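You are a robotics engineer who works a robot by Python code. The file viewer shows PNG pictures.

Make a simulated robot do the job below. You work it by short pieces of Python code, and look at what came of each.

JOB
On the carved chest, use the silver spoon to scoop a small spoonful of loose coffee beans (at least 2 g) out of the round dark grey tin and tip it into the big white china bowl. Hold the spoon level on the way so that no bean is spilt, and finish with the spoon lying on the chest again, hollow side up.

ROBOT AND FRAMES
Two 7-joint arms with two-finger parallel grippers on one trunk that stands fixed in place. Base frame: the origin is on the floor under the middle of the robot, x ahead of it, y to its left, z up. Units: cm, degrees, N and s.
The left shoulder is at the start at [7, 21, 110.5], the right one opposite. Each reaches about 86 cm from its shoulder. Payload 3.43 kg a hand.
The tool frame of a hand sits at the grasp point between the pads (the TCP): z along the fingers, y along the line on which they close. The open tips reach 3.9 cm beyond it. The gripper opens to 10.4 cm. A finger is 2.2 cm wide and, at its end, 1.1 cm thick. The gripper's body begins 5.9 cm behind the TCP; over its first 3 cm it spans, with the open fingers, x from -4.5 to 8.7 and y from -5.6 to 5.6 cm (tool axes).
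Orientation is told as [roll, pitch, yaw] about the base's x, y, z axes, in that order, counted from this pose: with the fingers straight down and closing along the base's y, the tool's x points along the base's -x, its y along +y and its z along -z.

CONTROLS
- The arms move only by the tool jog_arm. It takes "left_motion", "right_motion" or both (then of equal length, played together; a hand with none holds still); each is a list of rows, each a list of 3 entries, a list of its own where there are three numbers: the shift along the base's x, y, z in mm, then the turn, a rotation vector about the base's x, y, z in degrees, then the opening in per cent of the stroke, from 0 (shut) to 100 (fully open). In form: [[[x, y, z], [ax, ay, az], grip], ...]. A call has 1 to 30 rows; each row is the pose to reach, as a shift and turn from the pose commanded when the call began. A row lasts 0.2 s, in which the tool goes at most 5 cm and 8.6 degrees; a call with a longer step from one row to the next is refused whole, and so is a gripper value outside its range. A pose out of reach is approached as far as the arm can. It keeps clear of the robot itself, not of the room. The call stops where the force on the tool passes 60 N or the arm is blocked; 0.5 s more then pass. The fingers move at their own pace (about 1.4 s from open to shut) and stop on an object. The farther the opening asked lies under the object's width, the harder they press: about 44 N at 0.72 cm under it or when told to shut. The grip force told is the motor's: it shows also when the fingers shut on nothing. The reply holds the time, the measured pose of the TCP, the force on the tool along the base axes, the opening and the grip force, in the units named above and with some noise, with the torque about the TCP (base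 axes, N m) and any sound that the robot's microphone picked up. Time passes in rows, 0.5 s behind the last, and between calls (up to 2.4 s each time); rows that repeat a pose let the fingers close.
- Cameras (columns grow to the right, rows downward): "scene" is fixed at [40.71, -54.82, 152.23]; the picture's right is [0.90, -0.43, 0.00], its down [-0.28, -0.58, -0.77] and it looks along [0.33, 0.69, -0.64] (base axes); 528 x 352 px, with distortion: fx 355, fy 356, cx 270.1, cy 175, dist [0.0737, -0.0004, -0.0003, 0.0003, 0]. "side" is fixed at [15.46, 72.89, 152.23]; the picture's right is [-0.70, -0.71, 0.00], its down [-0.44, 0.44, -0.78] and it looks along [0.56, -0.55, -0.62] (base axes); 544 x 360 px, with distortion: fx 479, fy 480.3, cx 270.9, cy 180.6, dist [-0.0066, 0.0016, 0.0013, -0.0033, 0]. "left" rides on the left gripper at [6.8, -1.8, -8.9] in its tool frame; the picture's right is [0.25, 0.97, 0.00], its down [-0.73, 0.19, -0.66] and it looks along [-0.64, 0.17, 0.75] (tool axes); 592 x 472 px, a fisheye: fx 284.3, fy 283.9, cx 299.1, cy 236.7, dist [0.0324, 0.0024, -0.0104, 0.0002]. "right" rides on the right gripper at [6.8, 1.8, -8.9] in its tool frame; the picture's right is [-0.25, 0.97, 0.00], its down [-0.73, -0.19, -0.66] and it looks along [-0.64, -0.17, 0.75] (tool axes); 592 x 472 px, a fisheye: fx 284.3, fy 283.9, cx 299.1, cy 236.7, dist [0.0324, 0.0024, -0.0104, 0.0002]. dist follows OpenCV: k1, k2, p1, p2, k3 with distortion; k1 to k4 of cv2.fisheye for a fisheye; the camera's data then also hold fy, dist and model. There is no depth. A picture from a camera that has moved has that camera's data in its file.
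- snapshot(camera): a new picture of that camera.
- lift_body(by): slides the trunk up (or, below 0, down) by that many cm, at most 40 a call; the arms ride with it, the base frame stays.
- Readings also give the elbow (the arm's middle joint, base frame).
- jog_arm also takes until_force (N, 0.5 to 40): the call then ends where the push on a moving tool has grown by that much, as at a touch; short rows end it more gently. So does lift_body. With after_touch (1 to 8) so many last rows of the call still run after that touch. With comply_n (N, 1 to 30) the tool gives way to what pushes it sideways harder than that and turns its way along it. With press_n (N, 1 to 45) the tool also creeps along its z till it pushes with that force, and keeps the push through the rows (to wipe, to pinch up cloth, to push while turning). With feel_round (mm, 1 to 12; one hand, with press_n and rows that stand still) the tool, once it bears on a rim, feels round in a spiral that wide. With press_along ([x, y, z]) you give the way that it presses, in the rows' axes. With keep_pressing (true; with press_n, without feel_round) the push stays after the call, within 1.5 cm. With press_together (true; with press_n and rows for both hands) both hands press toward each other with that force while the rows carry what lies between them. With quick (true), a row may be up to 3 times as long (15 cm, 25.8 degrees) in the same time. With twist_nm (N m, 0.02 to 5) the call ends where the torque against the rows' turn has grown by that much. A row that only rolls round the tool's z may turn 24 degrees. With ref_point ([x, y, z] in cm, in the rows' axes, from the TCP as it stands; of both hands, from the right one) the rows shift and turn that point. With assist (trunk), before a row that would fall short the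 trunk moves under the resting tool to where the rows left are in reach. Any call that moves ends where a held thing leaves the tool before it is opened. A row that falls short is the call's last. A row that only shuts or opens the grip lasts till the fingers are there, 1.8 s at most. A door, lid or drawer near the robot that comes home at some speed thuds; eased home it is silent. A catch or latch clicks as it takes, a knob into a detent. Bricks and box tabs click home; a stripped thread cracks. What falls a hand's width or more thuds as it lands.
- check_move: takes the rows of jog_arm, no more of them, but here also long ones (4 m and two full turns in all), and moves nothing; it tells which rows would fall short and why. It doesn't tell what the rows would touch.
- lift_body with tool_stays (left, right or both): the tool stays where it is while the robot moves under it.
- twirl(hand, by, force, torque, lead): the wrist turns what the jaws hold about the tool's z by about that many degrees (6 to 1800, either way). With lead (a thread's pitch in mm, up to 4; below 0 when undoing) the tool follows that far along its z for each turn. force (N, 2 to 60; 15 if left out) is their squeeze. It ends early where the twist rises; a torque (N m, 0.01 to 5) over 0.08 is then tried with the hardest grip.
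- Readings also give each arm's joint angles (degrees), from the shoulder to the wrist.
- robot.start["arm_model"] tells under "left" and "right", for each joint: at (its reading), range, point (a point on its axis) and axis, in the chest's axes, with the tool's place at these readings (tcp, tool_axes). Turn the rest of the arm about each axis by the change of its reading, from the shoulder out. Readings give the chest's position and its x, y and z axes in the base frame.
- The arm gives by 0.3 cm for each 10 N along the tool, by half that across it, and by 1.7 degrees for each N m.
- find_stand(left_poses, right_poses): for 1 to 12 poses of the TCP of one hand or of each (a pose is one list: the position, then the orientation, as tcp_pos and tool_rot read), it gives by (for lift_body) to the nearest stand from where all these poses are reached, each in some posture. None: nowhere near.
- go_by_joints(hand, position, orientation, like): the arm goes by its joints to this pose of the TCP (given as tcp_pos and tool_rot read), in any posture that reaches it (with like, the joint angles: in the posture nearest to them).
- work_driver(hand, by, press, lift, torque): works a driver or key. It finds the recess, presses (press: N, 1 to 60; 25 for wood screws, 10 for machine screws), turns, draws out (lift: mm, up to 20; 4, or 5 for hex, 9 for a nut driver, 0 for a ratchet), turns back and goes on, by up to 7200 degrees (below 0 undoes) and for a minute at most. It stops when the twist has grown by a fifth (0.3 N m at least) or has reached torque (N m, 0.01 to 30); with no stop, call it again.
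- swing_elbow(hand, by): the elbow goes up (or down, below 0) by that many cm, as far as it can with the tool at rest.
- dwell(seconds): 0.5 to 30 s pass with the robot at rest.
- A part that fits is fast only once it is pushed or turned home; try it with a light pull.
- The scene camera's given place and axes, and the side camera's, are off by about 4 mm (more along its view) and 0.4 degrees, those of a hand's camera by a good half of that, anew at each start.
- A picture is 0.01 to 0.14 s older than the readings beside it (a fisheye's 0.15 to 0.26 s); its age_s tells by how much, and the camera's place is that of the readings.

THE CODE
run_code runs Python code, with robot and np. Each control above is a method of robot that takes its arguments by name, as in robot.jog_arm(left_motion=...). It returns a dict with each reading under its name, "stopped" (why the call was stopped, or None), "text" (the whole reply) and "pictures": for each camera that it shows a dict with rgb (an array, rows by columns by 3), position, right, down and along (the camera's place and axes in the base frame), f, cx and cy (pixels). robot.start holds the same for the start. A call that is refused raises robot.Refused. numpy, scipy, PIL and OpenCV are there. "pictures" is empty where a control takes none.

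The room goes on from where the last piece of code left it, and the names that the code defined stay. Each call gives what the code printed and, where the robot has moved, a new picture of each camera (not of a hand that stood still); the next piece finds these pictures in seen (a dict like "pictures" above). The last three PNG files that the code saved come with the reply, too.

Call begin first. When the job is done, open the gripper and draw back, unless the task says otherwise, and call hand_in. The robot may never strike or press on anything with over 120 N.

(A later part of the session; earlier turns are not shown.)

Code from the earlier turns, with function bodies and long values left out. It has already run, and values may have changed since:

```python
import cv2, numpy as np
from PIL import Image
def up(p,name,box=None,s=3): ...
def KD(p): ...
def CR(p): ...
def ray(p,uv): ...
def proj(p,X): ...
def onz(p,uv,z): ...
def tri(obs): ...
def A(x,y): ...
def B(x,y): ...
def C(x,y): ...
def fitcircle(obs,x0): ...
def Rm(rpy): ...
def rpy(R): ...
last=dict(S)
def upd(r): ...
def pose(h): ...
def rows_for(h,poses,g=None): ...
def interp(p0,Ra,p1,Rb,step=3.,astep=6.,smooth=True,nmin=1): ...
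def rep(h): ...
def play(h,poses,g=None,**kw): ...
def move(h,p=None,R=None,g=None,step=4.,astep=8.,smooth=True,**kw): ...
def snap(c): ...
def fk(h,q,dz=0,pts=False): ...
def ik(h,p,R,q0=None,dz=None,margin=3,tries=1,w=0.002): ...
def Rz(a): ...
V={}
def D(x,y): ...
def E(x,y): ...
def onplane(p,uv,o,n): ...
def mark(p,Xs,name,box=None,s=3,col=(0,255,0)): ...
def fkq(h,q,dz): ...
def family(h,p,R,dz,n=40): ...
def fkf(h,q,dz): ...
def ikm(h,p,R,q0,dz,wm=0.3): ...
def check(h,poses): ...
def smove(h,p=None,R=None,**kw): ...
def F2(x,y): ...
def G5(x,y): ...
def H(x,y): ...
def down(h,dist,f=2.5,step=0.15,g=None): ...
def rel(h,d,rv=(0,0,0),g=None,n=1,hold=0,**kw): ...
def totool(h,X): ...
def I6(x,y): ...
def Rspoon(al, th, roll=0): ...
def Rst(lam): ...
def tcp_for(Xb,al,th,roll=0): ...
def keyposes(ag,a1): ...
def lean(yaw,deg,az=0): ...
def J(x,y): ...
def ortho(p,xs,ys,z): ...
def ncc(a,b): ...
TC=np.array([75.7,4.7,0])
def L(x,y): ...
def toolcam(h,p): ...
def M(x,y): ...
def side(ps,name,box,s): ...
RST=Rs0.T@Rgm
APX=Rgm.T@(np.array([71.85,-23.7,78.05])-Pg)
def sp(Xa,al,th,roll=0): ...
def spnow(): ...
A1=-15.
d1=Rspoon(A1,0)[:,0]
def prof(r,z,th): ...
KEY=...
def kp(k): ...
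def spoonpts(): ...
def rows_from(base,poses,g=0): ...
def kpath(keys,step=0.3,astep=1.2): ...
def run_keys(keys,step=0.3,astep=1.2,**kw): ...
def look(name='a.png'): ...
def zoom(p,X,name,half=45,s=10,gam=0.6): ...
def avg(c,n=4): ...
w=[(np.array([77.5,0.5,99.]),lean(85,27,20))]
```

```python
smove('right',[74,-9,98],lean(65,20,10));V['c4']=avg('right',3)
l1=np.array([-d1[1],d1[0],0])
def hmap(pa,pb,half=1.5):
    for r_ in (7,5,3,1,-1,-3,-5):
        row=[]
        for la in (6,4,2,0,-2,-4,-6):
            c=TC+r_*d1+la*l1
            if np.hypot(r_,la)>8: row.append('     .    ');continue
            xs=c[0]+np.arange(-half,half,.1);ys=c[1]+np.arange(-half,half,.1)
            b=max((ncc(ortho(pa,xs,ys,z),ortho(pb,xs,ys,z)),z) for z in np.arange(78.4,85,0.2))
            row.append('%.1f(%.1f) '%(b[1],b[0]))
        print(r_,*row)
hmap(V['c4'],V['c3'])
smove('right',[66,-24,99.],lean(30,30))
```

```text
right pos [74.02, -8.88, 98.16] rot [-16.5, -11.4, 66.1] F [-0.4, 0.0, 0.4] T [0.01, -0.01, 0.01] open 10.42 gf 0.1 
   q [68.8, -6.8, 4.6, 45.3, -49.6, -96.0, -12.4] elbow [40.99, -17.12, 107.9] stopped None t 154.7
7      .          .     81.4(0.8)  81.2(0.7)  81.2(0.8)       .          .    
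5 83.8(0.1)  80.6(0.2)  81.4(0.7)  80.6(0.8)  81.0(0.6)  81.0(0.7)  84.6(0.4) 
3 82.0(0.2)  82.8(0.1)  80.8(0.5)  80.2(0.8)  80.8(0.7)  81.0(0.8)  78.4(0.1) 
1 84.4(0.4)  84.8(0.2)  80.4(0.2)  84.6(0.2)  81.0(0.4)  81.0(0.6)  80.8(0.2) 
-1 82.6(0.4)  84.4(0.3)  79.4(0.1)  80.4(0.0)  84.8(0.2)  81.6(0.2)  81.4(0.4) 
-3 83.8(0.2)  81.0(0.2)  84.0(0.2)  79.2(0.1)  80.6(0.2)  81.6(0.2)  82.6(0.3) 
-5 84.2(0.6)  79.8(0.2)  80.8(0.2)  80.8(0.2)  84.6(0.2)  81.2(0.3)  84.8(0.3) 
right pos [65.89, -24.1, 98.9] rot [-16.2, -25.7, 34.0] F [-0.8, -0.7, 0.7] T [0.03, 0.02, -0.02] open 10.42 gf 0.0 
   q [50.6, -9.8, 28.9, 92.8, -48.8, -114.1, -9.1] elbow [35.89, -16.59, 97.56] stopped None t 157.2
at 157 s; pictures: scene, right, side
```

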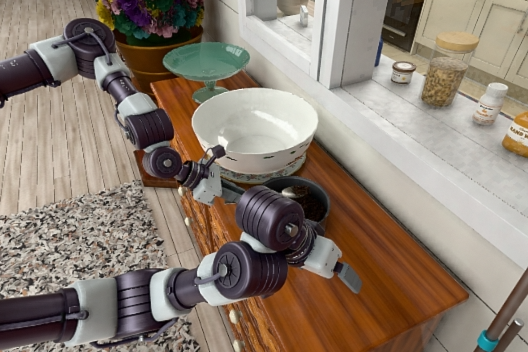

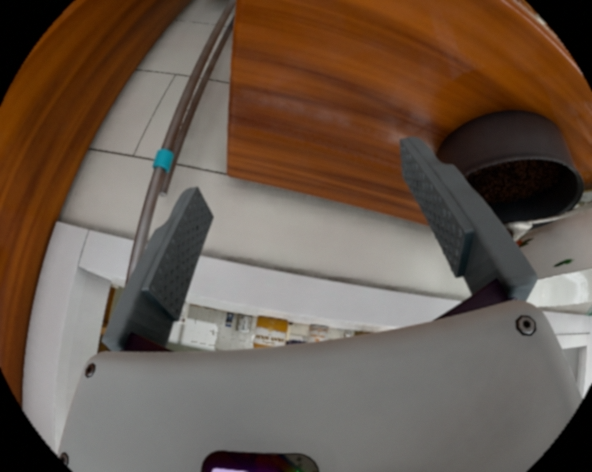

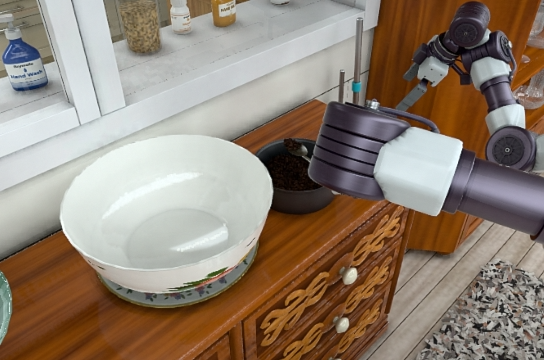

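```python
smove('right',[58,-38,95],lean(10,42,-5))
# body points in spoon axes, from the apex underside
tt=np.linspace(0,2*np.pi,16,endpoint=False)
PTS=[np.c_[3.65*np.cos(tt),2.35*np.sin(tt),0.55+0*tt],np.c_[2*np.cos(tt),1.3*np.sin(tt),0.15+0*tt]]
ds=np.linspace(-18.4,-3.6,60);wn=np.interp(ds,[-18.4,-13.9,-7.5,-3.6],[0.65,1.15,0.6,0.6]);un=np.interp(ds,[-18.4,-13.9,-10.5,-7,-3.6],[0,0.35,0.7,0.8,0.55])
PTS+=[np.c_[ds,wn,un],np.c_[ds,-wn,un]]
fz=np.linspace(-5.9,2.45,30)
for yy in (-2.2,2.2):
    PTS.append((np.c_[-1.1+0*fz,yy+0*fz,fz]-APX)@RST.T)
PTS=np.vstack(PTS)
def gk(k):
    r_,la,z,th,da,ro=k
    return sp(TC+r_*d1+la*l1+[0,0,z],A1+da,th,ro)
def clear(k):
    r_,la,z,th,da,ro=k
    X=TC+r_*d1+la*l1+[0,0,z]+PTS@Rspoon(A1+da,th,ro).T
    rad=np.hypot(X[:,0]-TC[0],X[:,1]-TC[1]);dr=np.maximum(np.maximum(9.4-rad,rad-10.3),0);dz=np.maximum(X[:,2]-86.0,0)
    return np.hypot(dr,dz).min(),X[:,2].min()
def gpath(keys,step,astep):
    out=[]
    for a,b in zip(keys[:-1],keys[1:]):
        a=np.array(a,float);b=np.array(b,float)
        n=int(np.ceil(max(np.linalg.norm((b-a)[:3])/step,np.abs(b-a)[3:].max()/astep,1)))
        out+=[a+(b-a)*(i+1)/n for i in range(n)]
    return out
def report(keys):
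    c=np.array([clear(k) for k in gpath(keys,0.2,1)]);print('wall',c[:,0].min().round(2),'lowest',c[:,1].min().round(2),check('left',[gk(k) for k in keys]))
CUR=[(1.0,0,88.5,0,0,0)]
def grun(keys,step=0.45,astep=2.,**kw):
    ks=gpath([CUR[0]]+list(keys),step,astep)
    for i in range(0,len(ks),30):
        r=upd(robot.jog_arm(left_motion=rows_from(gk(CUR[0]),[gk(k) for k in ks[i:i+30]]),**kw))
        X,e=spnow();act=((X-TC)@d1,(X-TC)@l1,X[2],e[1],e[0]-A1,e[2])
        if r['stopped']: CUR[0]=act;print('STOP',r['stopped']);break
        CUR[0]=tuple(ks[i:i+30][-1])
    print('aim',np.array(CUR[0]),'is',np.array(act),'F',last['left_force'],'open',last['left_opening'],'t',last['clock'])
    return r
def stroke(s):
    return [(-3.8,4.0*s,85,45,-12*s,0),(-3.2,4.0*s,81.3,44,-12*s,0),(-1,3.0*s,80.9,39,-14*s,0),(1.3,1.6*s,80.8,37,-14*s,0),(1.8,1.0*s,84.8,46,-10*s,0)]
first=[(1.5,0,86,20,0,0),(1.5,0,84.3,45,0,0)]
report([CUR[0]]+first+stroke(1)+stroke(-1))
print(clear((3,0,80.1,28.8,0,0)),clear((3.9,0,83.38,14.8,0,0)))
```

```text
right pos [57.97, -38.08, 94.82] rot [-12.9, -40.2, 14.7] F [-0.3, 1.0, 0.8] T [0.06, -0.01, -0.03] open 10.42 gf 0.0 
   q [43.9, -11.6, 55.9, 111.9, -42.4, -104.3, -26.4] elbow [32.61, -16.14, 93.27] stopped None t 159.1
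wall 0.57 lowest 79.03 every row is in reach
(np.float64(0.7112105563575287), np.float64(78.82356776355286)) (np.float64(0.8744968271852827), np.float64(82.97937584726681))
at 159 s; pictures: scene, right, side
```

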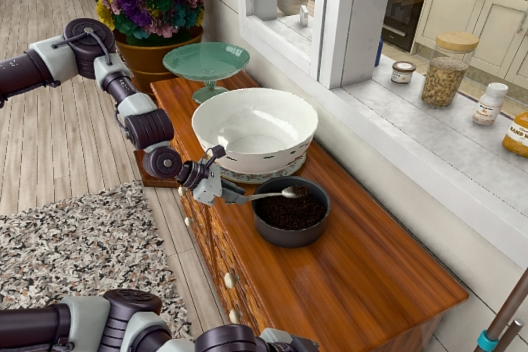

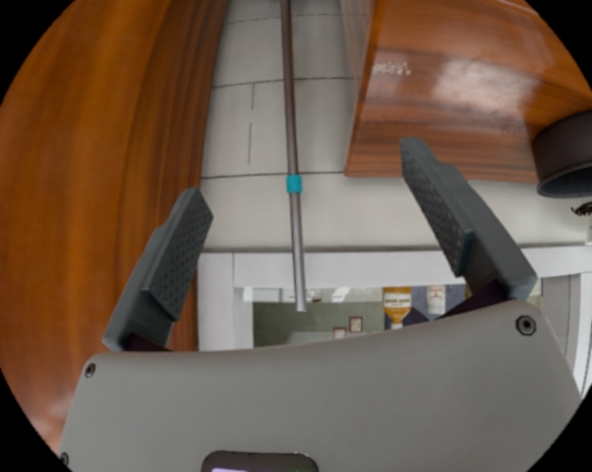

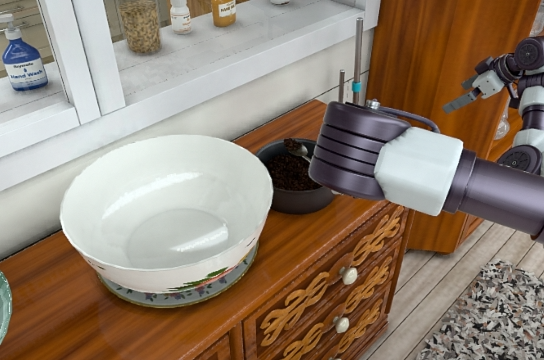

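```python
def lz(p,gam=0.6): return (255*(p['rgb'][0:70,283:373]/255.)**gam).astype(np.uint8)
def sz(p,X,h=(35,45)):
    uv=proj(p,X).round().astype(int);return (255*(p['rgb'][uv[1]-17:uv[1]+18,uv[0]-22:uv[0]+23]/255.)**0.7).astype(np.uint8)
LOG=[]
def rec():
    LOG.append(np.vstack([np.array(Image.fromarray(lz(snap('left'))).resize((360,280),Image.LANCZOS)),np.array(Image.fromarray(sz(avg('scene',2),spnow()[0]+[0,0,.8])).resize((360,280),Image.LANCZOS))]))
def show(name='a.png'):
    Image.fromarray(np.hstack(LOG)).save(name);LOG.clear()
rec()
grun([(0,0,91,-12,0,0)],step=0.5,astep=2);rec()
def jiggle(amp,n,axis):
    rows=[[list(map(float,axis*10*amp*(1 if i%2==0 else -1))),[0,0,0],0] for i in range(n)]+[[[0,0,0],[0,0,0],0]]
    return upd(robot.jog_arm(left_motion=rows))
jiggle(0.4,10,d1);rec()
jiggle(0.8,10,d1);rec()
show()
```

```text
aim [  0.   0.  91. -12.   0.   0.] is [ -0.05   0.07  91.   -11.9    0.02  -0.29] F [0.2, 0.0, -1.0] open 1.96 t 160.8
at 167 s; pictures: scene, left, side, a.png
```

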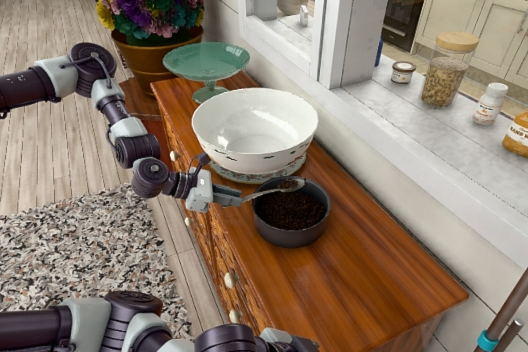

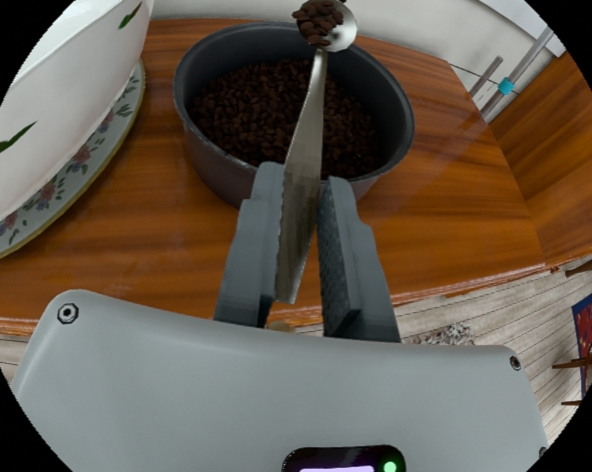

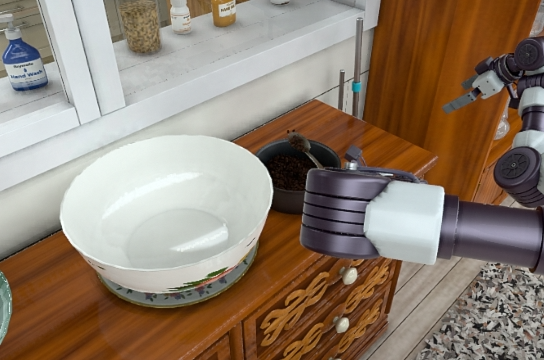

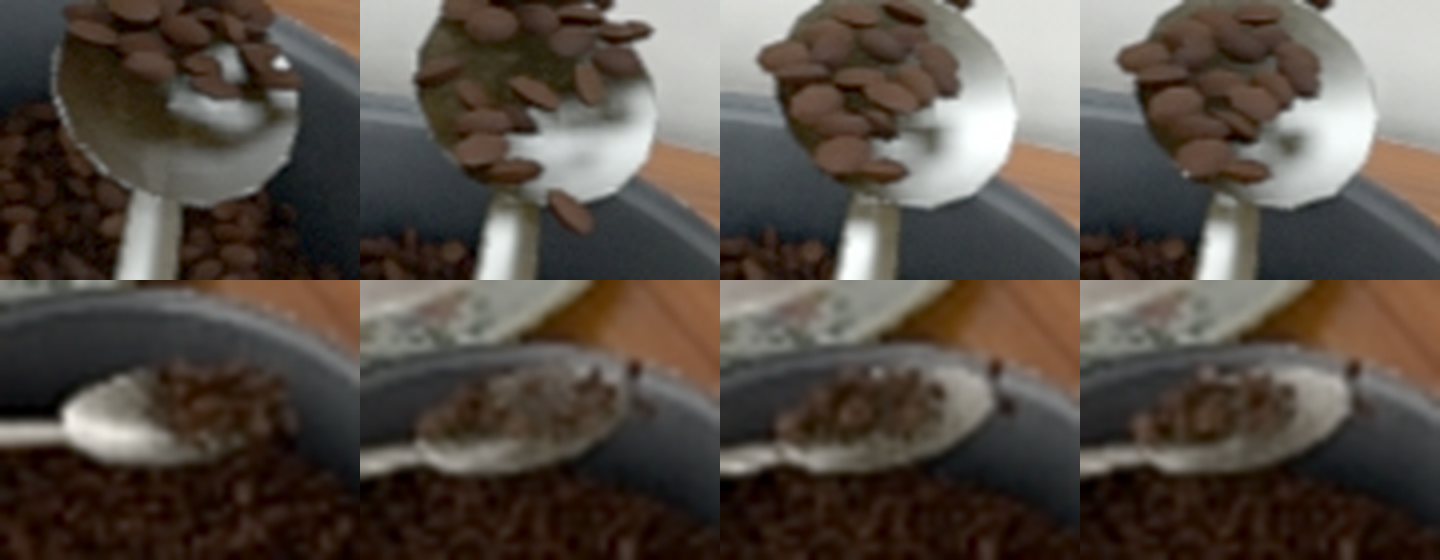

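```python
def stroke(s,r0=-2.8,l0=3.7,da=10):
    return [(r0-0.4,l0*s,85,45,-da*s,0),(r0,l0*s,81.3,44,-da*s,0),(-0.6,2.8*s,80.9,39,-da*s,0),(1.5,1.5*s,80.8,37,-da*s,0),(1.9,0.9*s,84.8,46,-da*s,0)]
first=[(0.5,0,89,2,0,0),(1.5,0,86,14,0,0),(1.5,0,84.0,30,0,0),(1.5,0,84.3,45,0,0)]
for ks in (first,stroke(1),stroke(-1)): report(ks)
grun(first,step=0.5,astep=2.5)
r=grun(stroke(1),step=0.5,astep=2.5,until_force=4)
if not r['stopped']: r=grun(stroke(-1),step=0.5,astep=2.5,until_force=4)
_=look()
```

```text
wall 3.31 lowest 82.11 every row is in reach
wall 0.99 lowest 79.03 every row is in reach
wall 0.99 lowest 79.03 every row is in reach
aim [ 1.5  0.  84.3 45.   0.   0. ] is [ 1.74 -0.02 84.25 45.3   0.14  0.1 ] F [1.3, 0.4, -1.5] open 1.96 t 172.7
aim [  1.9   0.9  84.8  46.  -10.    0. ] is [ 1.85  0.92 84.82 46.1  -9.97 -0.04] F [-0.6, -0.6, -0.2] open 1.96 t 183.4
aim [ 1.9 -0.9 84.8 46.  10.   0. ] is [ 1.94 -0.88 84.69 46.   10.02 -0.18] F [-0.8, -0.9, -0.3] open 1.96 t 195.5
at 196 s; pictures: scene, left, side, a.png
```

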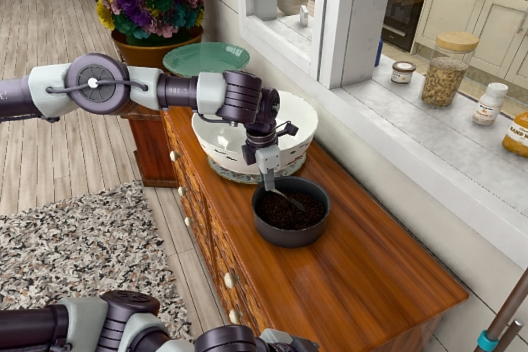

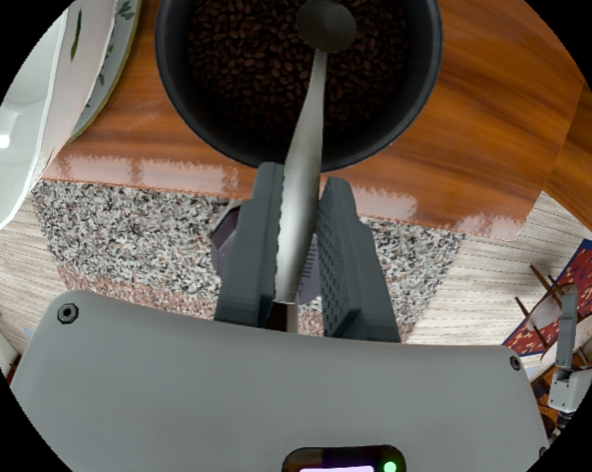

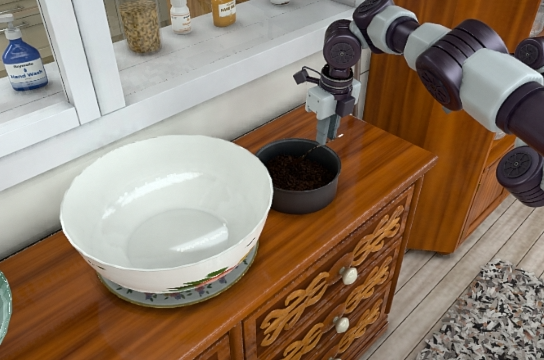

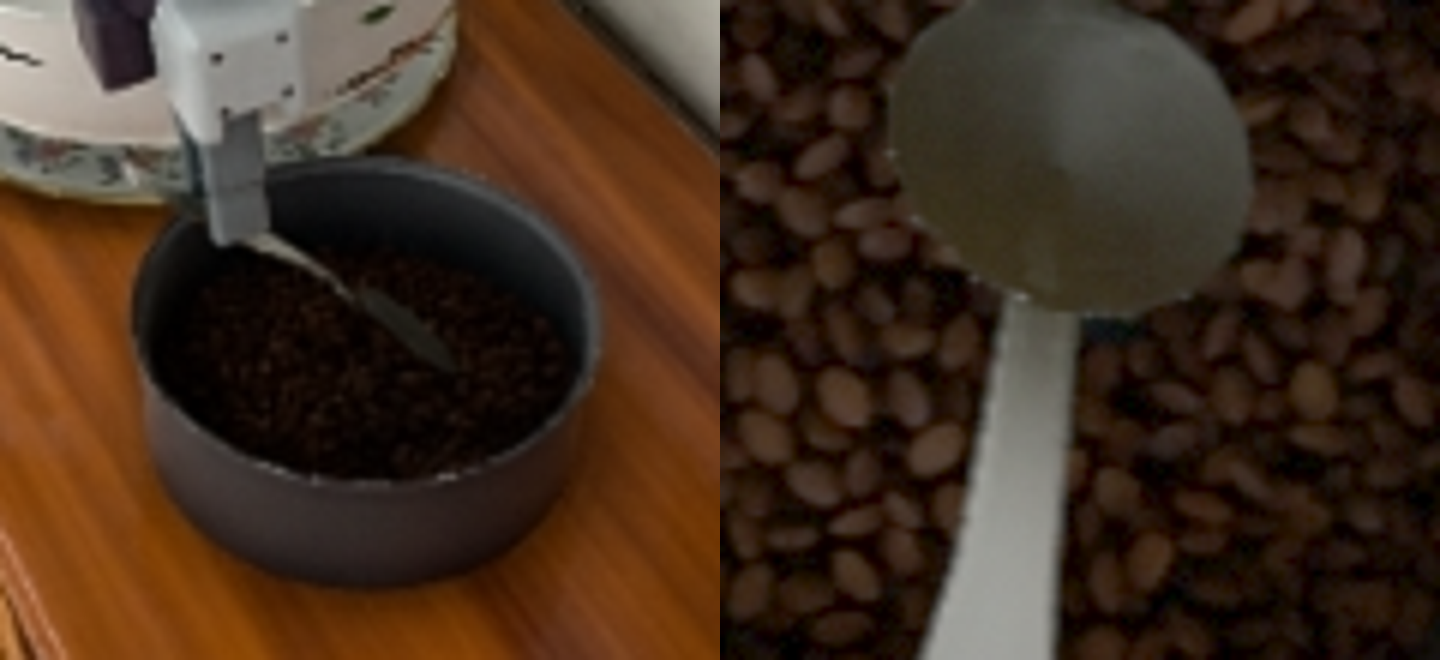

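```python
V['l8']=snap('left')
side([V['l7'],V['l8']],'a.png',(260,0,380,320),4)
GPt=APX+RST.T@np.array([-13.8,0,0.6])
NK=APX+RST.T@np.array([-3.55,0,0.75]);EN=APX+RST.T@np.array([-18.3,0,0.3])
tl=toolcam('left',V['l8'])
for a,b in ((0,0),(2,0),(0,1)):
    Rr=RST.T@Rspoon(b,a)@RST
    print(a,b,proj(tl,GPt+Rr@(NK-GPt)),proj(tl,GPt+Rr@(EN-GPt)))
```

```text
0 0 [322.29  52.08] [276.98 299.87]
2 0 [320.83  55.92] [277.36 300.22]
0 1 [319.52  51.33] [278.66 300.13]
at 196 s; pictures: a.png
```

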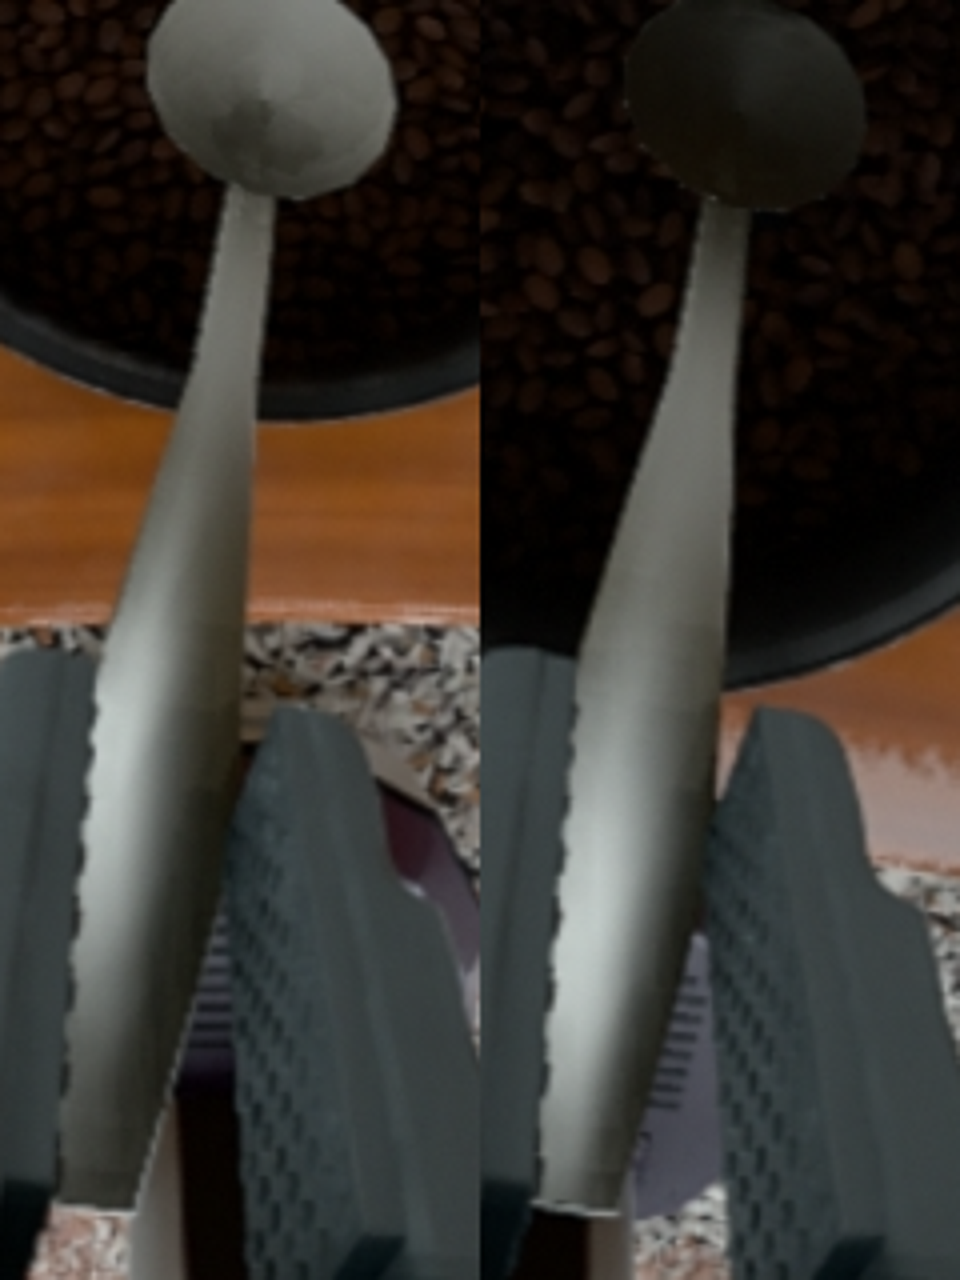

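```python
RST0,APX0=RST.copy(),APX.copy()
def setslip(a):
    global RST,APX
    Rr=RST0.T@Rspoon(0,a)@RST0
    APX=GPt+Rr@(APX0-GPt);RST=(Rr@RST0.T).T
setslip(1.7)
def resync():
    X,e=spnow();CUR[0]=((X-TC)@d1,(X-TC)@l1,X[2],e[1],e[0]-A1,e[2]);print('now',np.array(CUR[0]))
resync()
def survey():
    grun([(2,0,88,25,0,0),(5,3.5,92,0,0,0)],step=1.5,astep=5);a=avg('left',2)
    grun([(5,-3.5,92,0,0,0)],step=1.5,astep=5);b=avg('left',2)
    hmap(a,b);return a,b
a,b=survey()
g=(255*(np.hstack([a['rgb'][0:220,180:470],b['rgb'][0:220,130:420]])/255.)**0.6).astype(np.uint8);Image.fromarray(g).resize((1450,550),Image.LANCZOS).save('a.png')
```

```text
now [ 1.64 -0.94 84.42 47.7  10.01 -0.19]
aim [ 5.   3.5 92.   0.   0.   0. ] is [ 4.87  3.43 91.99  0.3   0.04  0.18] F [-0.6, 0.3, -1.4] open 1.96 t 199.2
aim [ 5.  -3.5 92.   0.   0.   0. ] is [ 5.03 -3.72 91.99  0.3   0.04  0.18] F [0.0, 0.5, -0.7] open 1.96 t 200.8
7      .          .     78.4(0.2)  83.0(0.5)  82.2(0.7)       .          .    
5 81.2(0.8)  81.4(0.2)  80.2(0.2)  79.4(0.3)  82.2(0.8)  80.0(0.3)  82.2(0.2) 
3 81.0(0.8)  84.2(0.3)  78.4(0.2)  80.0(0.3)  79.8(0.4)  80.0(0.1)  83.0(0.4) 
1 81.2(0.8)  78.4(0.2)  78.4(0.1)  78.6(0.3)  79.4(0.6)  78.4(0.1)  84.8(0.3) 
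-1 81.4(0.3)  78.4(0.3)  78.4(0.2)  80.0(0.5)  79.2(0.7)  79.8(0.4)  82.4(0.2) 
-3 84.8(0.1)  79.6(0.1)  83.0(0.2)  80.4(0.6)  80.6(0.6)  81.0(0.5)  78.4(0.3) 
-5 84.8(0.1)  84.6(0.1)  78.4(0.1)  82.6(0.5)  82.4(0.5)  81.8(0.4)  84.8(0.3)
at 201 s; pictures: scene, left, side, a.png
```

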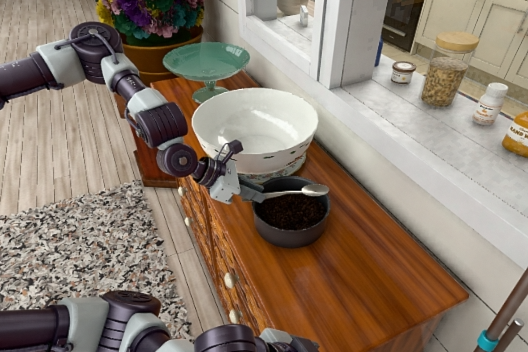

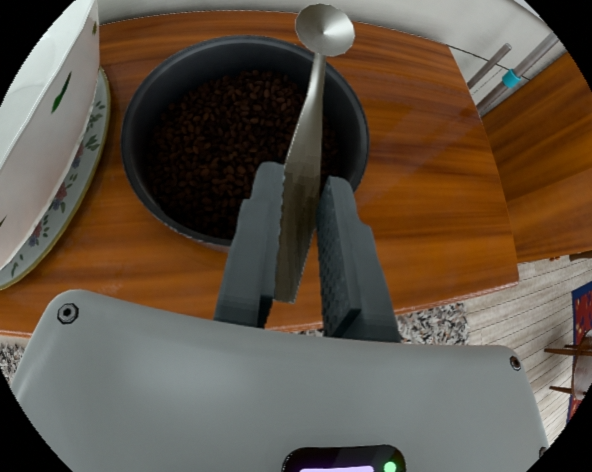

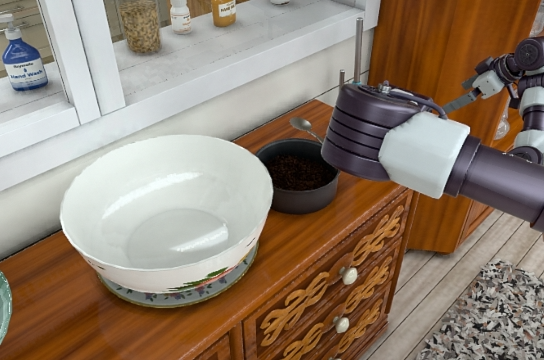

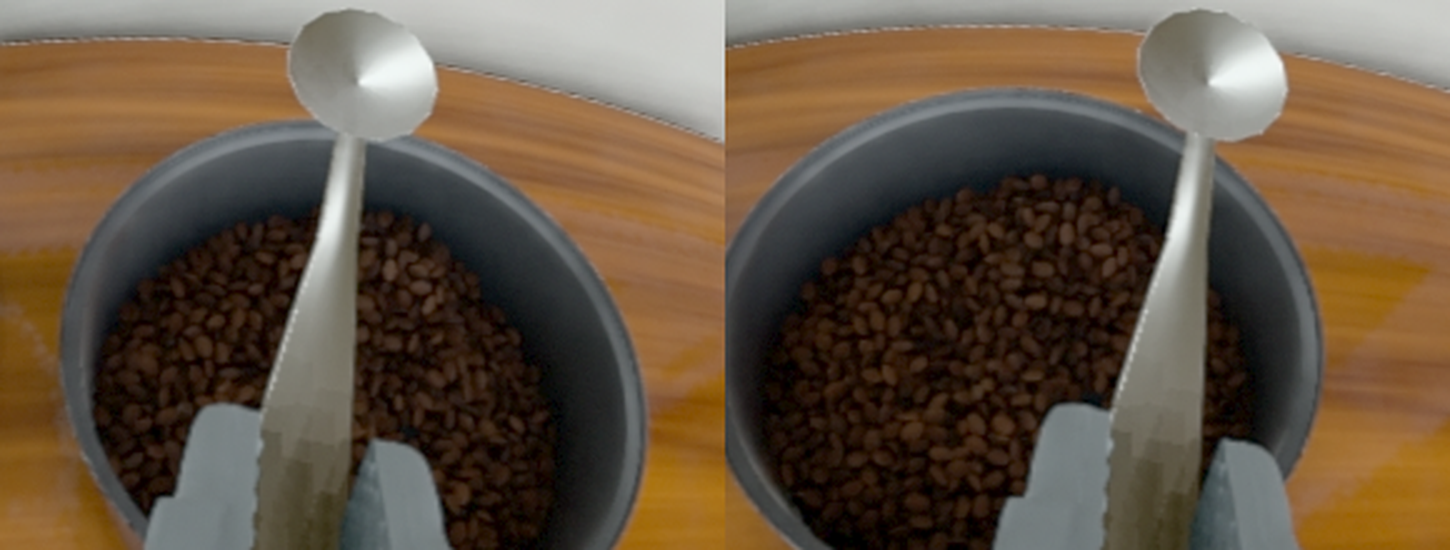

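```python
def Na(x,y): return (180+x/2.5-.5,y/2.5-.5)
def Nb(x,y): return (130+(x-725)/2.5-.5,y/2.5-.5)
print(fitcircle([(a,[Na(60,360),Na(100,235),Na(200,147),Na(290,120),Na(480,175),Na(590,275),Na(648,420)]),(b,[Nb(1020,87),Nb(880,115),Nb(770,195),Nb(1160,115),Nb(1280,220),Nb(1323,350),(122,145),(165,225)])],[75,5,86,10]))
P,R=pose('left');X,e=spnow();Rs=R@RST.T
for nm,uv in (('tip',Nb(1208,9)),('neck',Nb(1199,137)),('left',Nb(1138,60)),('right',Nb(1287,90))):
    Y=onplane(b,uv,X+0.75*Rs[:,2],Rs[:,2]);print(nm,(Y-X)@Rs)
K2=[(-1.5,0,84,38,0,0),(-0.5,0,81.3,35,0,0),(1.5,0,80.6,30,0,0),(3.2,0,80.3,27,0,0),(4.6,0,80.3,24.5,0,0),(4.8,0,81.0,21.3,0,0),(4.8,0,82.0,17.5,0,0),(4.8,0,83.5,11.7,0,0),(4.8,0,85,6,0,0),(4.6,0,86.6,0,0,0),(3.5,0,88.3,-3,0,0)]
for k in K2: print(k,np.round(clear(k),2),prof(k[0],k[2],k[3])['tip'])
report(K2)
```

```text
(array([75.85,  5.1 , 86.  , 10.26]), array([ 0.03, -0.22, -0.1 ,  0.19, -0.41, -0.3 ,  0.12,  0.2 ,  0.06, -0.07,  0.42,  0.03, -0.05, -0.07,  0.16]))
tip [3.02 0.73 0.75]
neck [-3.45  0.27  0.75]
left [-0.78  2.29  0.75]
right [-0.18 -1.93  0.75]
(-1.5, 0, 84, 38, 0, 0) [ 4.06 82.19] (np.float64(1.7), np.float64(82.3))
(-0.5, 0, 81.3, 35, 0, 0) [ 1.95 79.66] (np.float64(2.8), np.float64(79.7))
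(1.5, 0, 80.6, 30, 0, 0) [ 1.28 79.25] (np.float64(4.9), np.float64(79.3))
(3.2, 0, 80.3, 27, 0, 0) [ 0.53 79.13] (np.float64(6.7), np.float64(79.2))
(4.6, 0, 80.3, 24.5, 0, 0) [ 0.85 79.29] (np.float64(8.1), np.float64(79.4))
(4.8, 0, 81.0, 21.3, 0, 0) [ 0.75 80.19] (np.float64(8.4), np.float64(80.3))
(4.8, 0, 82.0, 17.5, 0, 0) [ 0.68 81.43] (np.float64(8.4), np.float64(81.5))
(4.8, 0, 83.5, 11.7, 0, 0) [ 0.49 83.24] (np.float64(8.4), np.float64(83.4))
(4.8, 0, 85, 6, 0, 0) [ 0.46 84.94] (np.float64(8.4), np.float64(85.2))
(4.6, 0, 86.6, 0, 0, 0) [ 0.58 86.58] (np.float64(8.2), np.float64(87.2))
(3.5, 0, 88.3, -3, 0, 0) [ 1.57 87.34] (np.float64(7.1), np.float64(89.1))
wall 0.45 lowest 79.13 every row is in reach
at 201 s; pictures: scene, side
```

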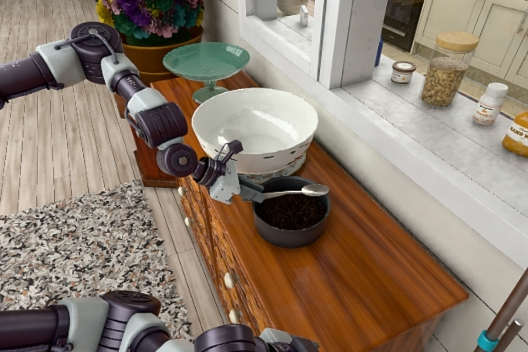

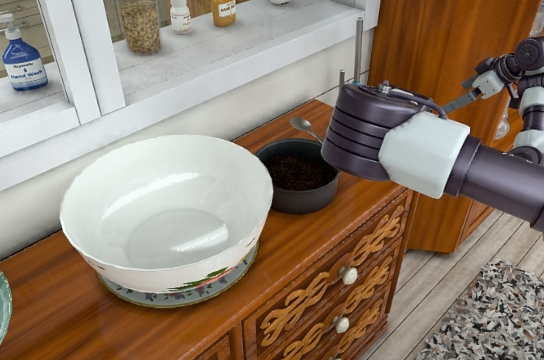

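```python
grun([(1,0,89,22,0,0),K2[0]],step=1.2,astep=4)
r=grun(K2[1:5],step=0.3,astep=1.3,until_force=3.5)
upd(robot.dwell(seconds=0.6));print(last['left_mean force'],last['left_wrist_torque'])
_=look()
```

```text
aim [-1.5  0.  84.  38.   0.   0. ] is [-1.55 -0.28 83.94 38.3  -0.28 -0.17] F [0.5, -0.5, -0.1] open 1.96 t 203.3
aim [ 4.6  0.  80.3 24.5  0.   0. ] is [ 4.46 -0.13 80.32 24.8  -0.14 -0.34] F [-0.8, 0.0, -0.8] open 1.96 t 209.6
[-0.46, -0.61, -1.16] [0.0, 0.07, -0.01]
at 210 s; pictures: scene, left, side, a.png
```

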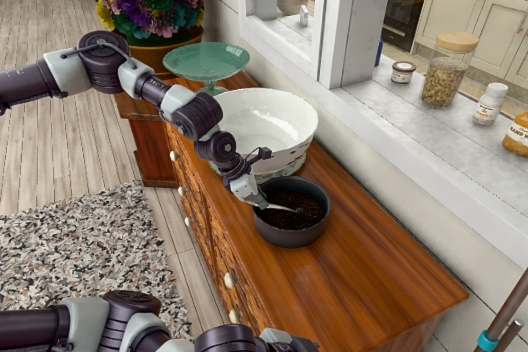

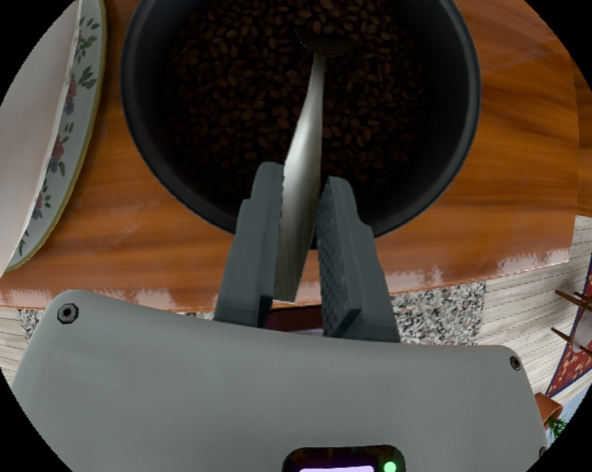

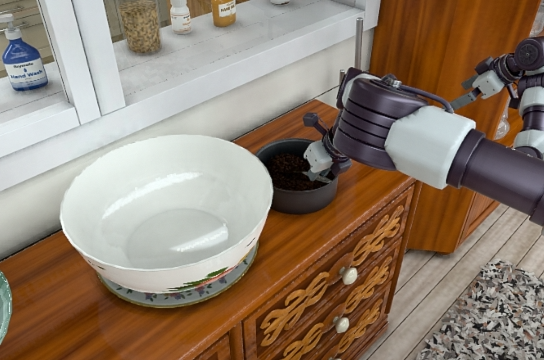

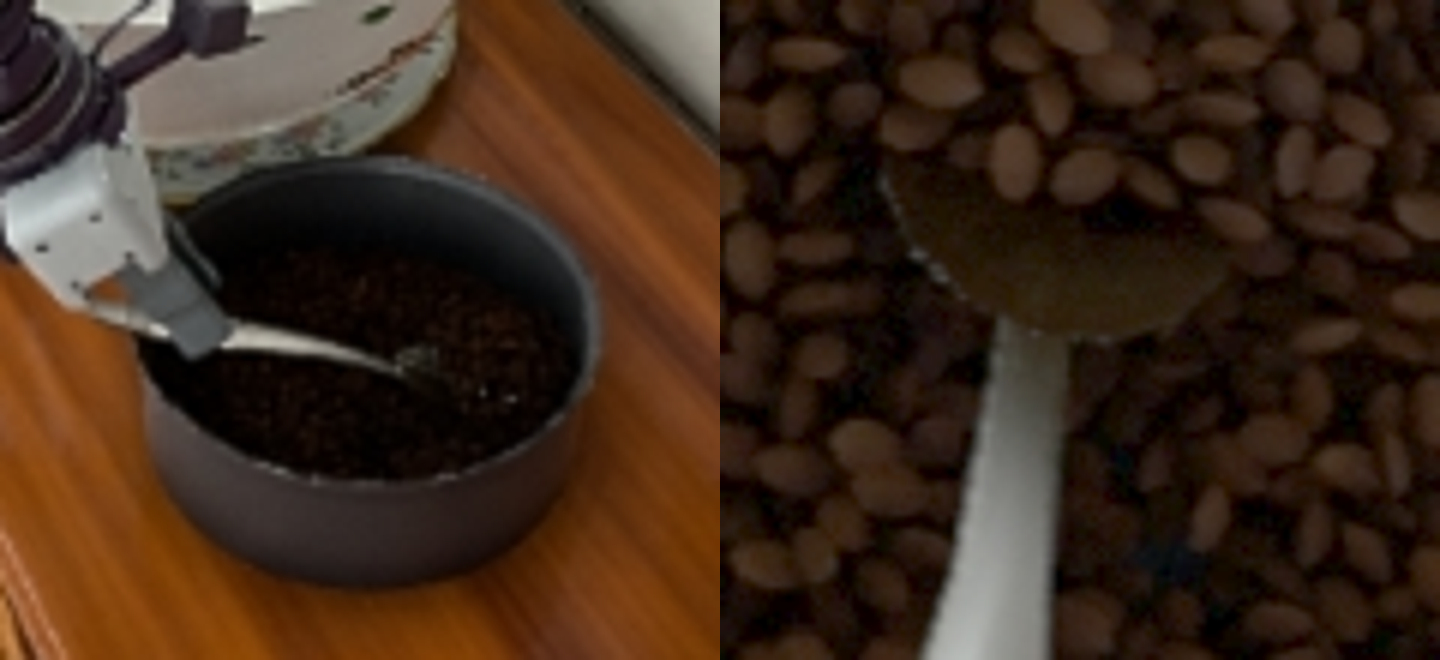

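```python
setslip(3.8);resync()
r=grun([(4.6,0,81.0,21.5,0,0),(4.7,0,82.0,17.7,0,0),(4.7,0,83.5,12,0,0)],step=0.25,astep=1.2,until_force=3.5)
_=look()
```

```text
now [ 4.22 -0.12 79.89 26.8  -0.16 -0.35]
aim [ 4.7  0.  83.5 12.   0.   0. ] is [ 4.74  0.13 83.49 12.    0.11  0.46] F [0.1, 0.7, -0.8] open 1.96 t 214.1
at 214 s; pictures: scene, left, side, a.png
```

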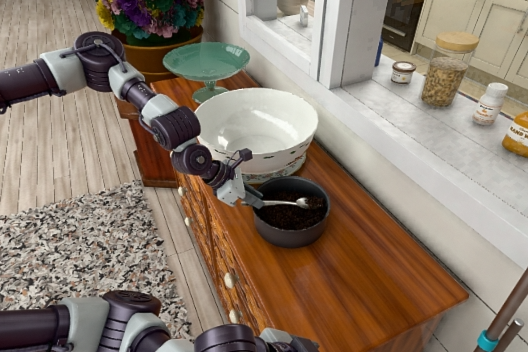

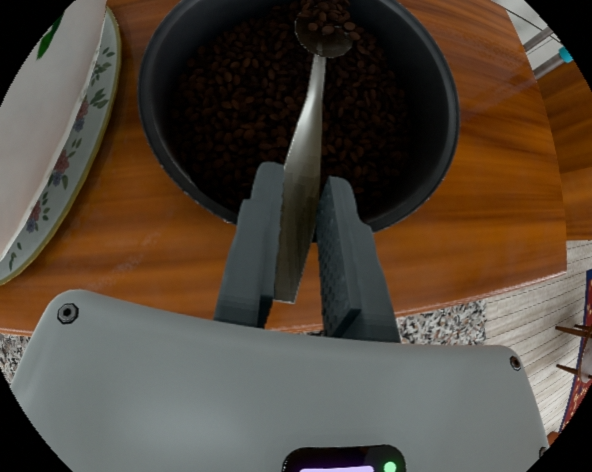

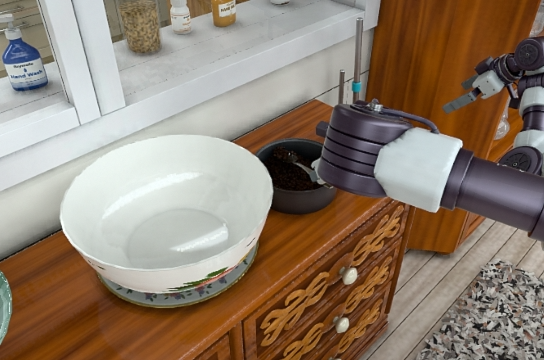

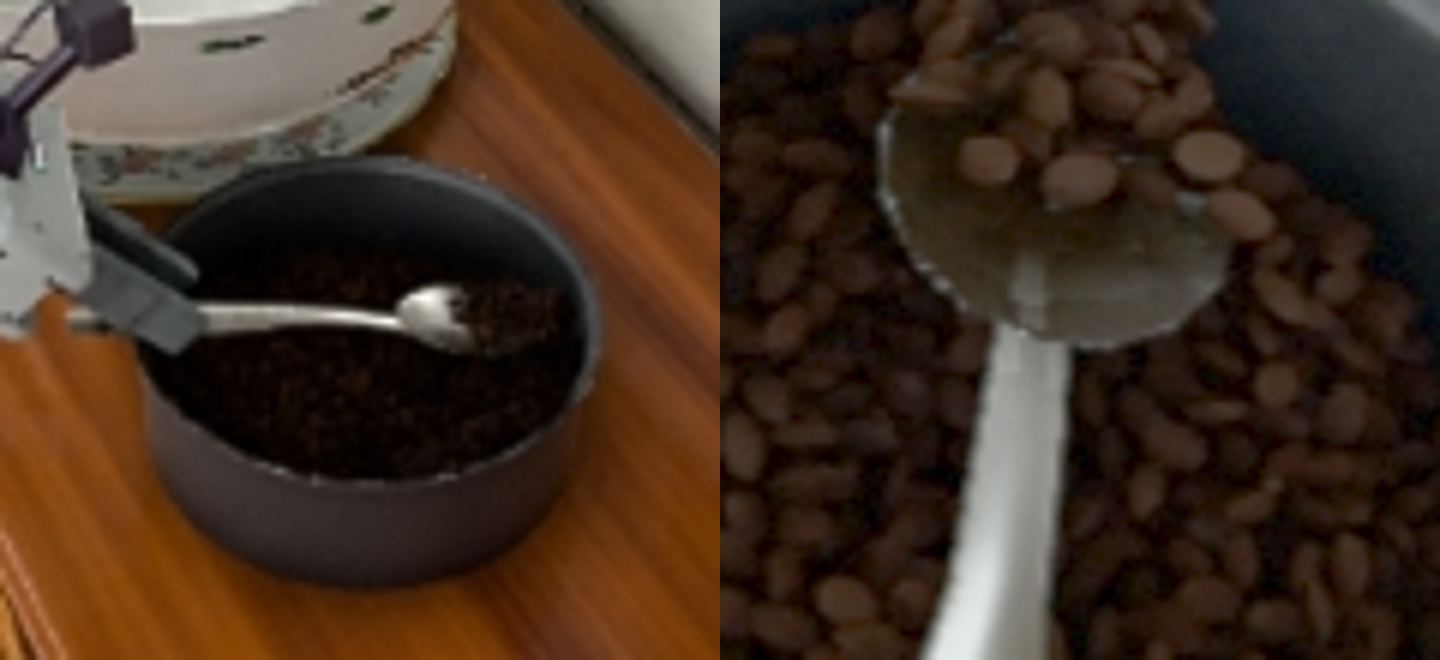

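```python
setslip(4.4);resync()
PTS=np.vstack([PTS[:-60]]+[(np.c_[-1.1+0*fz,yy+0*fz,fz]-APX)@RST.T for yy in (-2.2,2.2)])
K3=[(4.7,0,84.2,9.3,0,0),(3.2,0,84.7,8.6,0,0),(2.2,0,86.0,4,0,0),(1.2,0,87.6,-1,0,0),(0.5,0,88.5,-2,0,0)]
report([CUR[0]]+K3)
r=grun(K3[:2],step=0.2,astep=0.8);rec()
r=grun(K3[2:],step=0.25,astep=0.8);rec()
upd(robot.dwell(seconds=1));rec()
show()
```

```text
now [ 4.71  0.13 83.35 12.6   0.11  0.46]
wall 0.45 lowest 83.25 every row is in reach
aim [ 3.2  0.  84.7  8.6  0.   0. ] is [ 3.04 -0.05 84.47  8.6   0.1   0.01] F [-0.2, 0.2, -1.4] open 1.96 t 217.4
aim [ 0.5  0.  88.5 -2.   0.   0. ] is [ 0.41 -0.04 88.59 -2.    0.13 -0.12] F [1.1, -0.1, -0.9] open 1.96 t 221.7
at 223 s; pictures: scene, left, side, a.png
```

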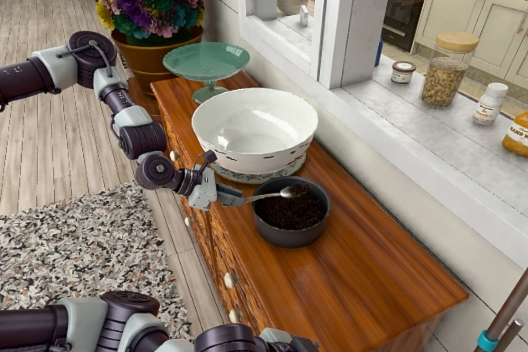

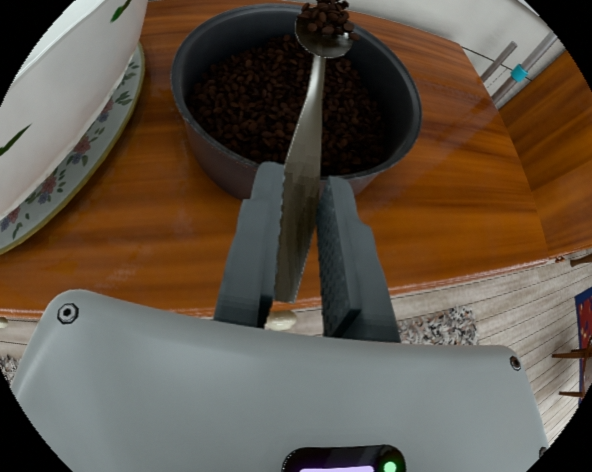

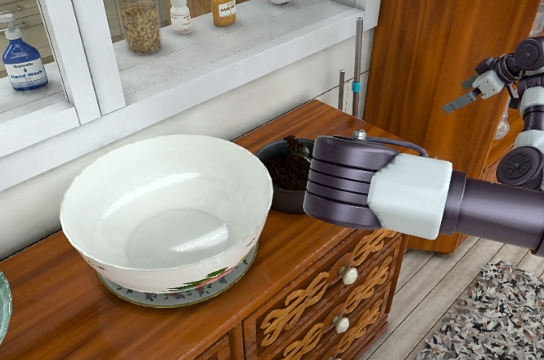

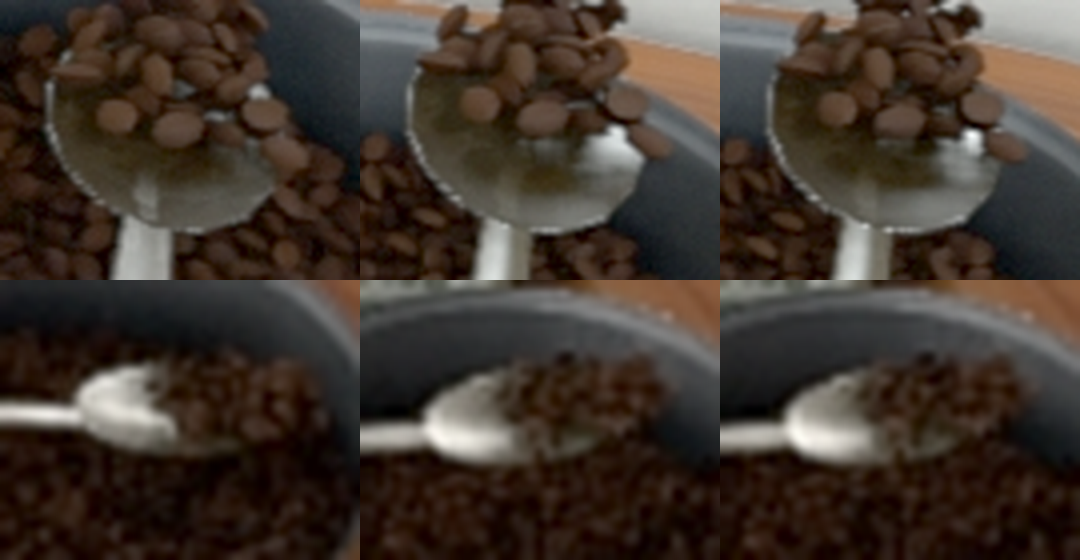

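```python
grun([(0,0,89.3,-5,0,0)],step=0.3,astep=0.6);upd(robot.dwell(seconds=1));rec()
jiggle(0.25,8,d1);rec()
jiggle(0.5,8,d1);rec()
show()
```

```text
aim [ 0.   0.  89.3 -5.   0.   0. ] is [-0.08 -0.14 89.18 -4.8  -0.05 -0.16] F [0.0, -0.5, 0.4] open 1.96 t 224.2
at 230 s; pictures: scene, left, side, a.png
```

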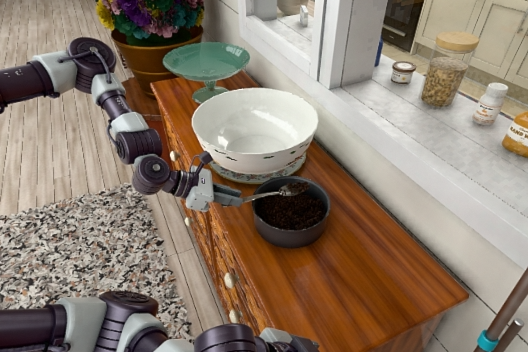

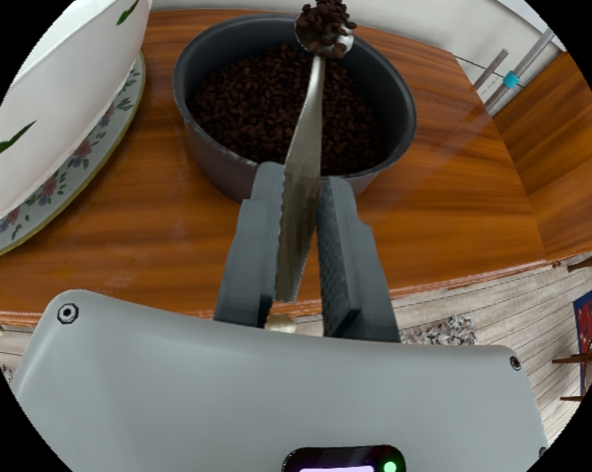

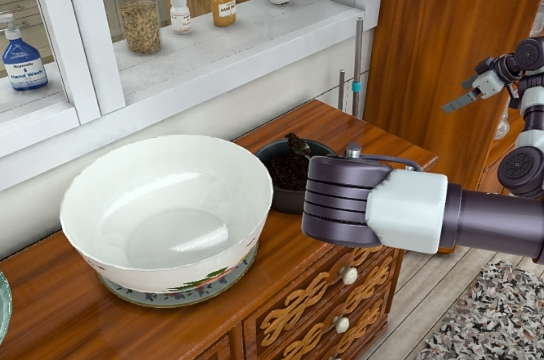

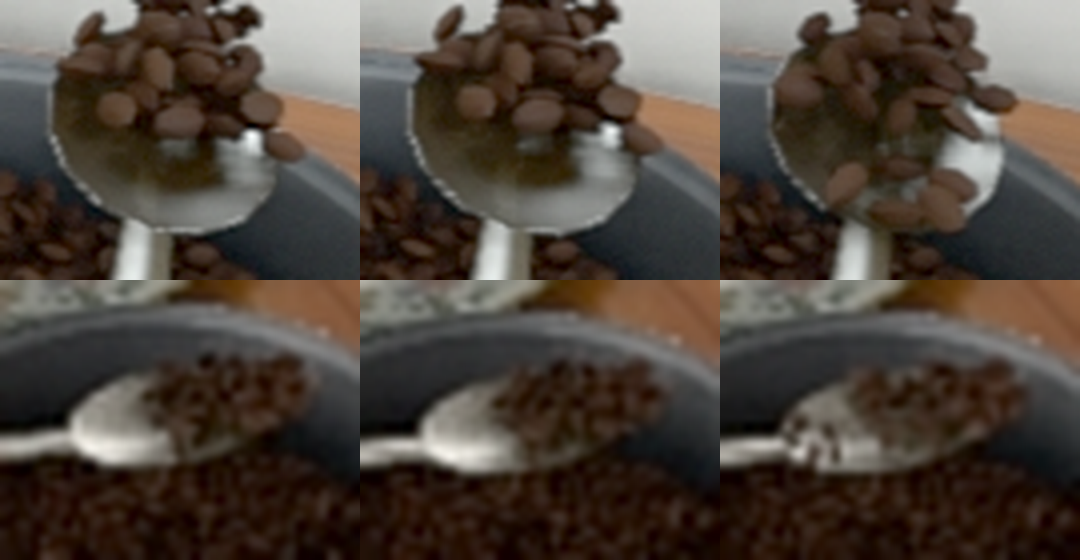

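```python
upd(robot.dwell(seconds=1));rec()
jiggle(0.5,6,d1);rec()
grun([(0.5,0,88.8,-1,0,0)],step=0.3,astep=0.6);upd(robot.dwell(seconds=1));rec()
show('b.png')
smove('right',[66,-24,99.],lean(30,30));smove('right',[74,-8,99.],lean(65,22,10))
smove('right',[78,-1.5,98],lean(72,28,15),step=2)
V['c5']=avg('right');zoom(V['c5'],spnow()[0]+[0,0,.7],'a.png',60,8)
```

```text
aim [ 0.5  0.  88.8 -1.   0.   0. ] is [ 0.6  -0.07 88.87 -1.   -0.27 -0.12] F [-0.3, -0.4, -1.5] open 1.96 t 234.7
right pos [66.24, -24.08, 99.07] rot [-16.4, -25.5, 33.5] F [-0.5, 0.1, 0.7] T [0.01, 0.01, 0.02] open 10.42 gf 0.0 
   q [49.3, -8.4, 25.6, 92.5, -44.8, -112.5, -9.7] elbow [35.9, -16.97, 97.31] stopped None t 237.5
right pos [73.86, -7.95, 99.0] rot [-17.9, -12.4, 67.0] F [-0.2, 0.6, 0.1] T [0.0, -0.03, 0.01] open 10.42 gf 0.0 
   q [66.5, -8.2, 4.0, 50.6, -43.9, -97.0, -17.7] elbow [40.5, -16.03, 106.94] stopped None t 239.9
right pos [77.82, -1.55, 97.94] rot [-24.2, -14.9, 75.3] F [-0.2, -0.3, -0.8] T [-0.01, 0.0, 0.02] open 10.42 gf 0.1 
   q [73.5, -9.6, -10.7, 32.2, -32.0, -74.8, -24.7] elbow [41.15, -14.61, 111.45] stopped None t 242.2
at 242 s; pictures: scene, right, left, side, b.png, a.png
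```

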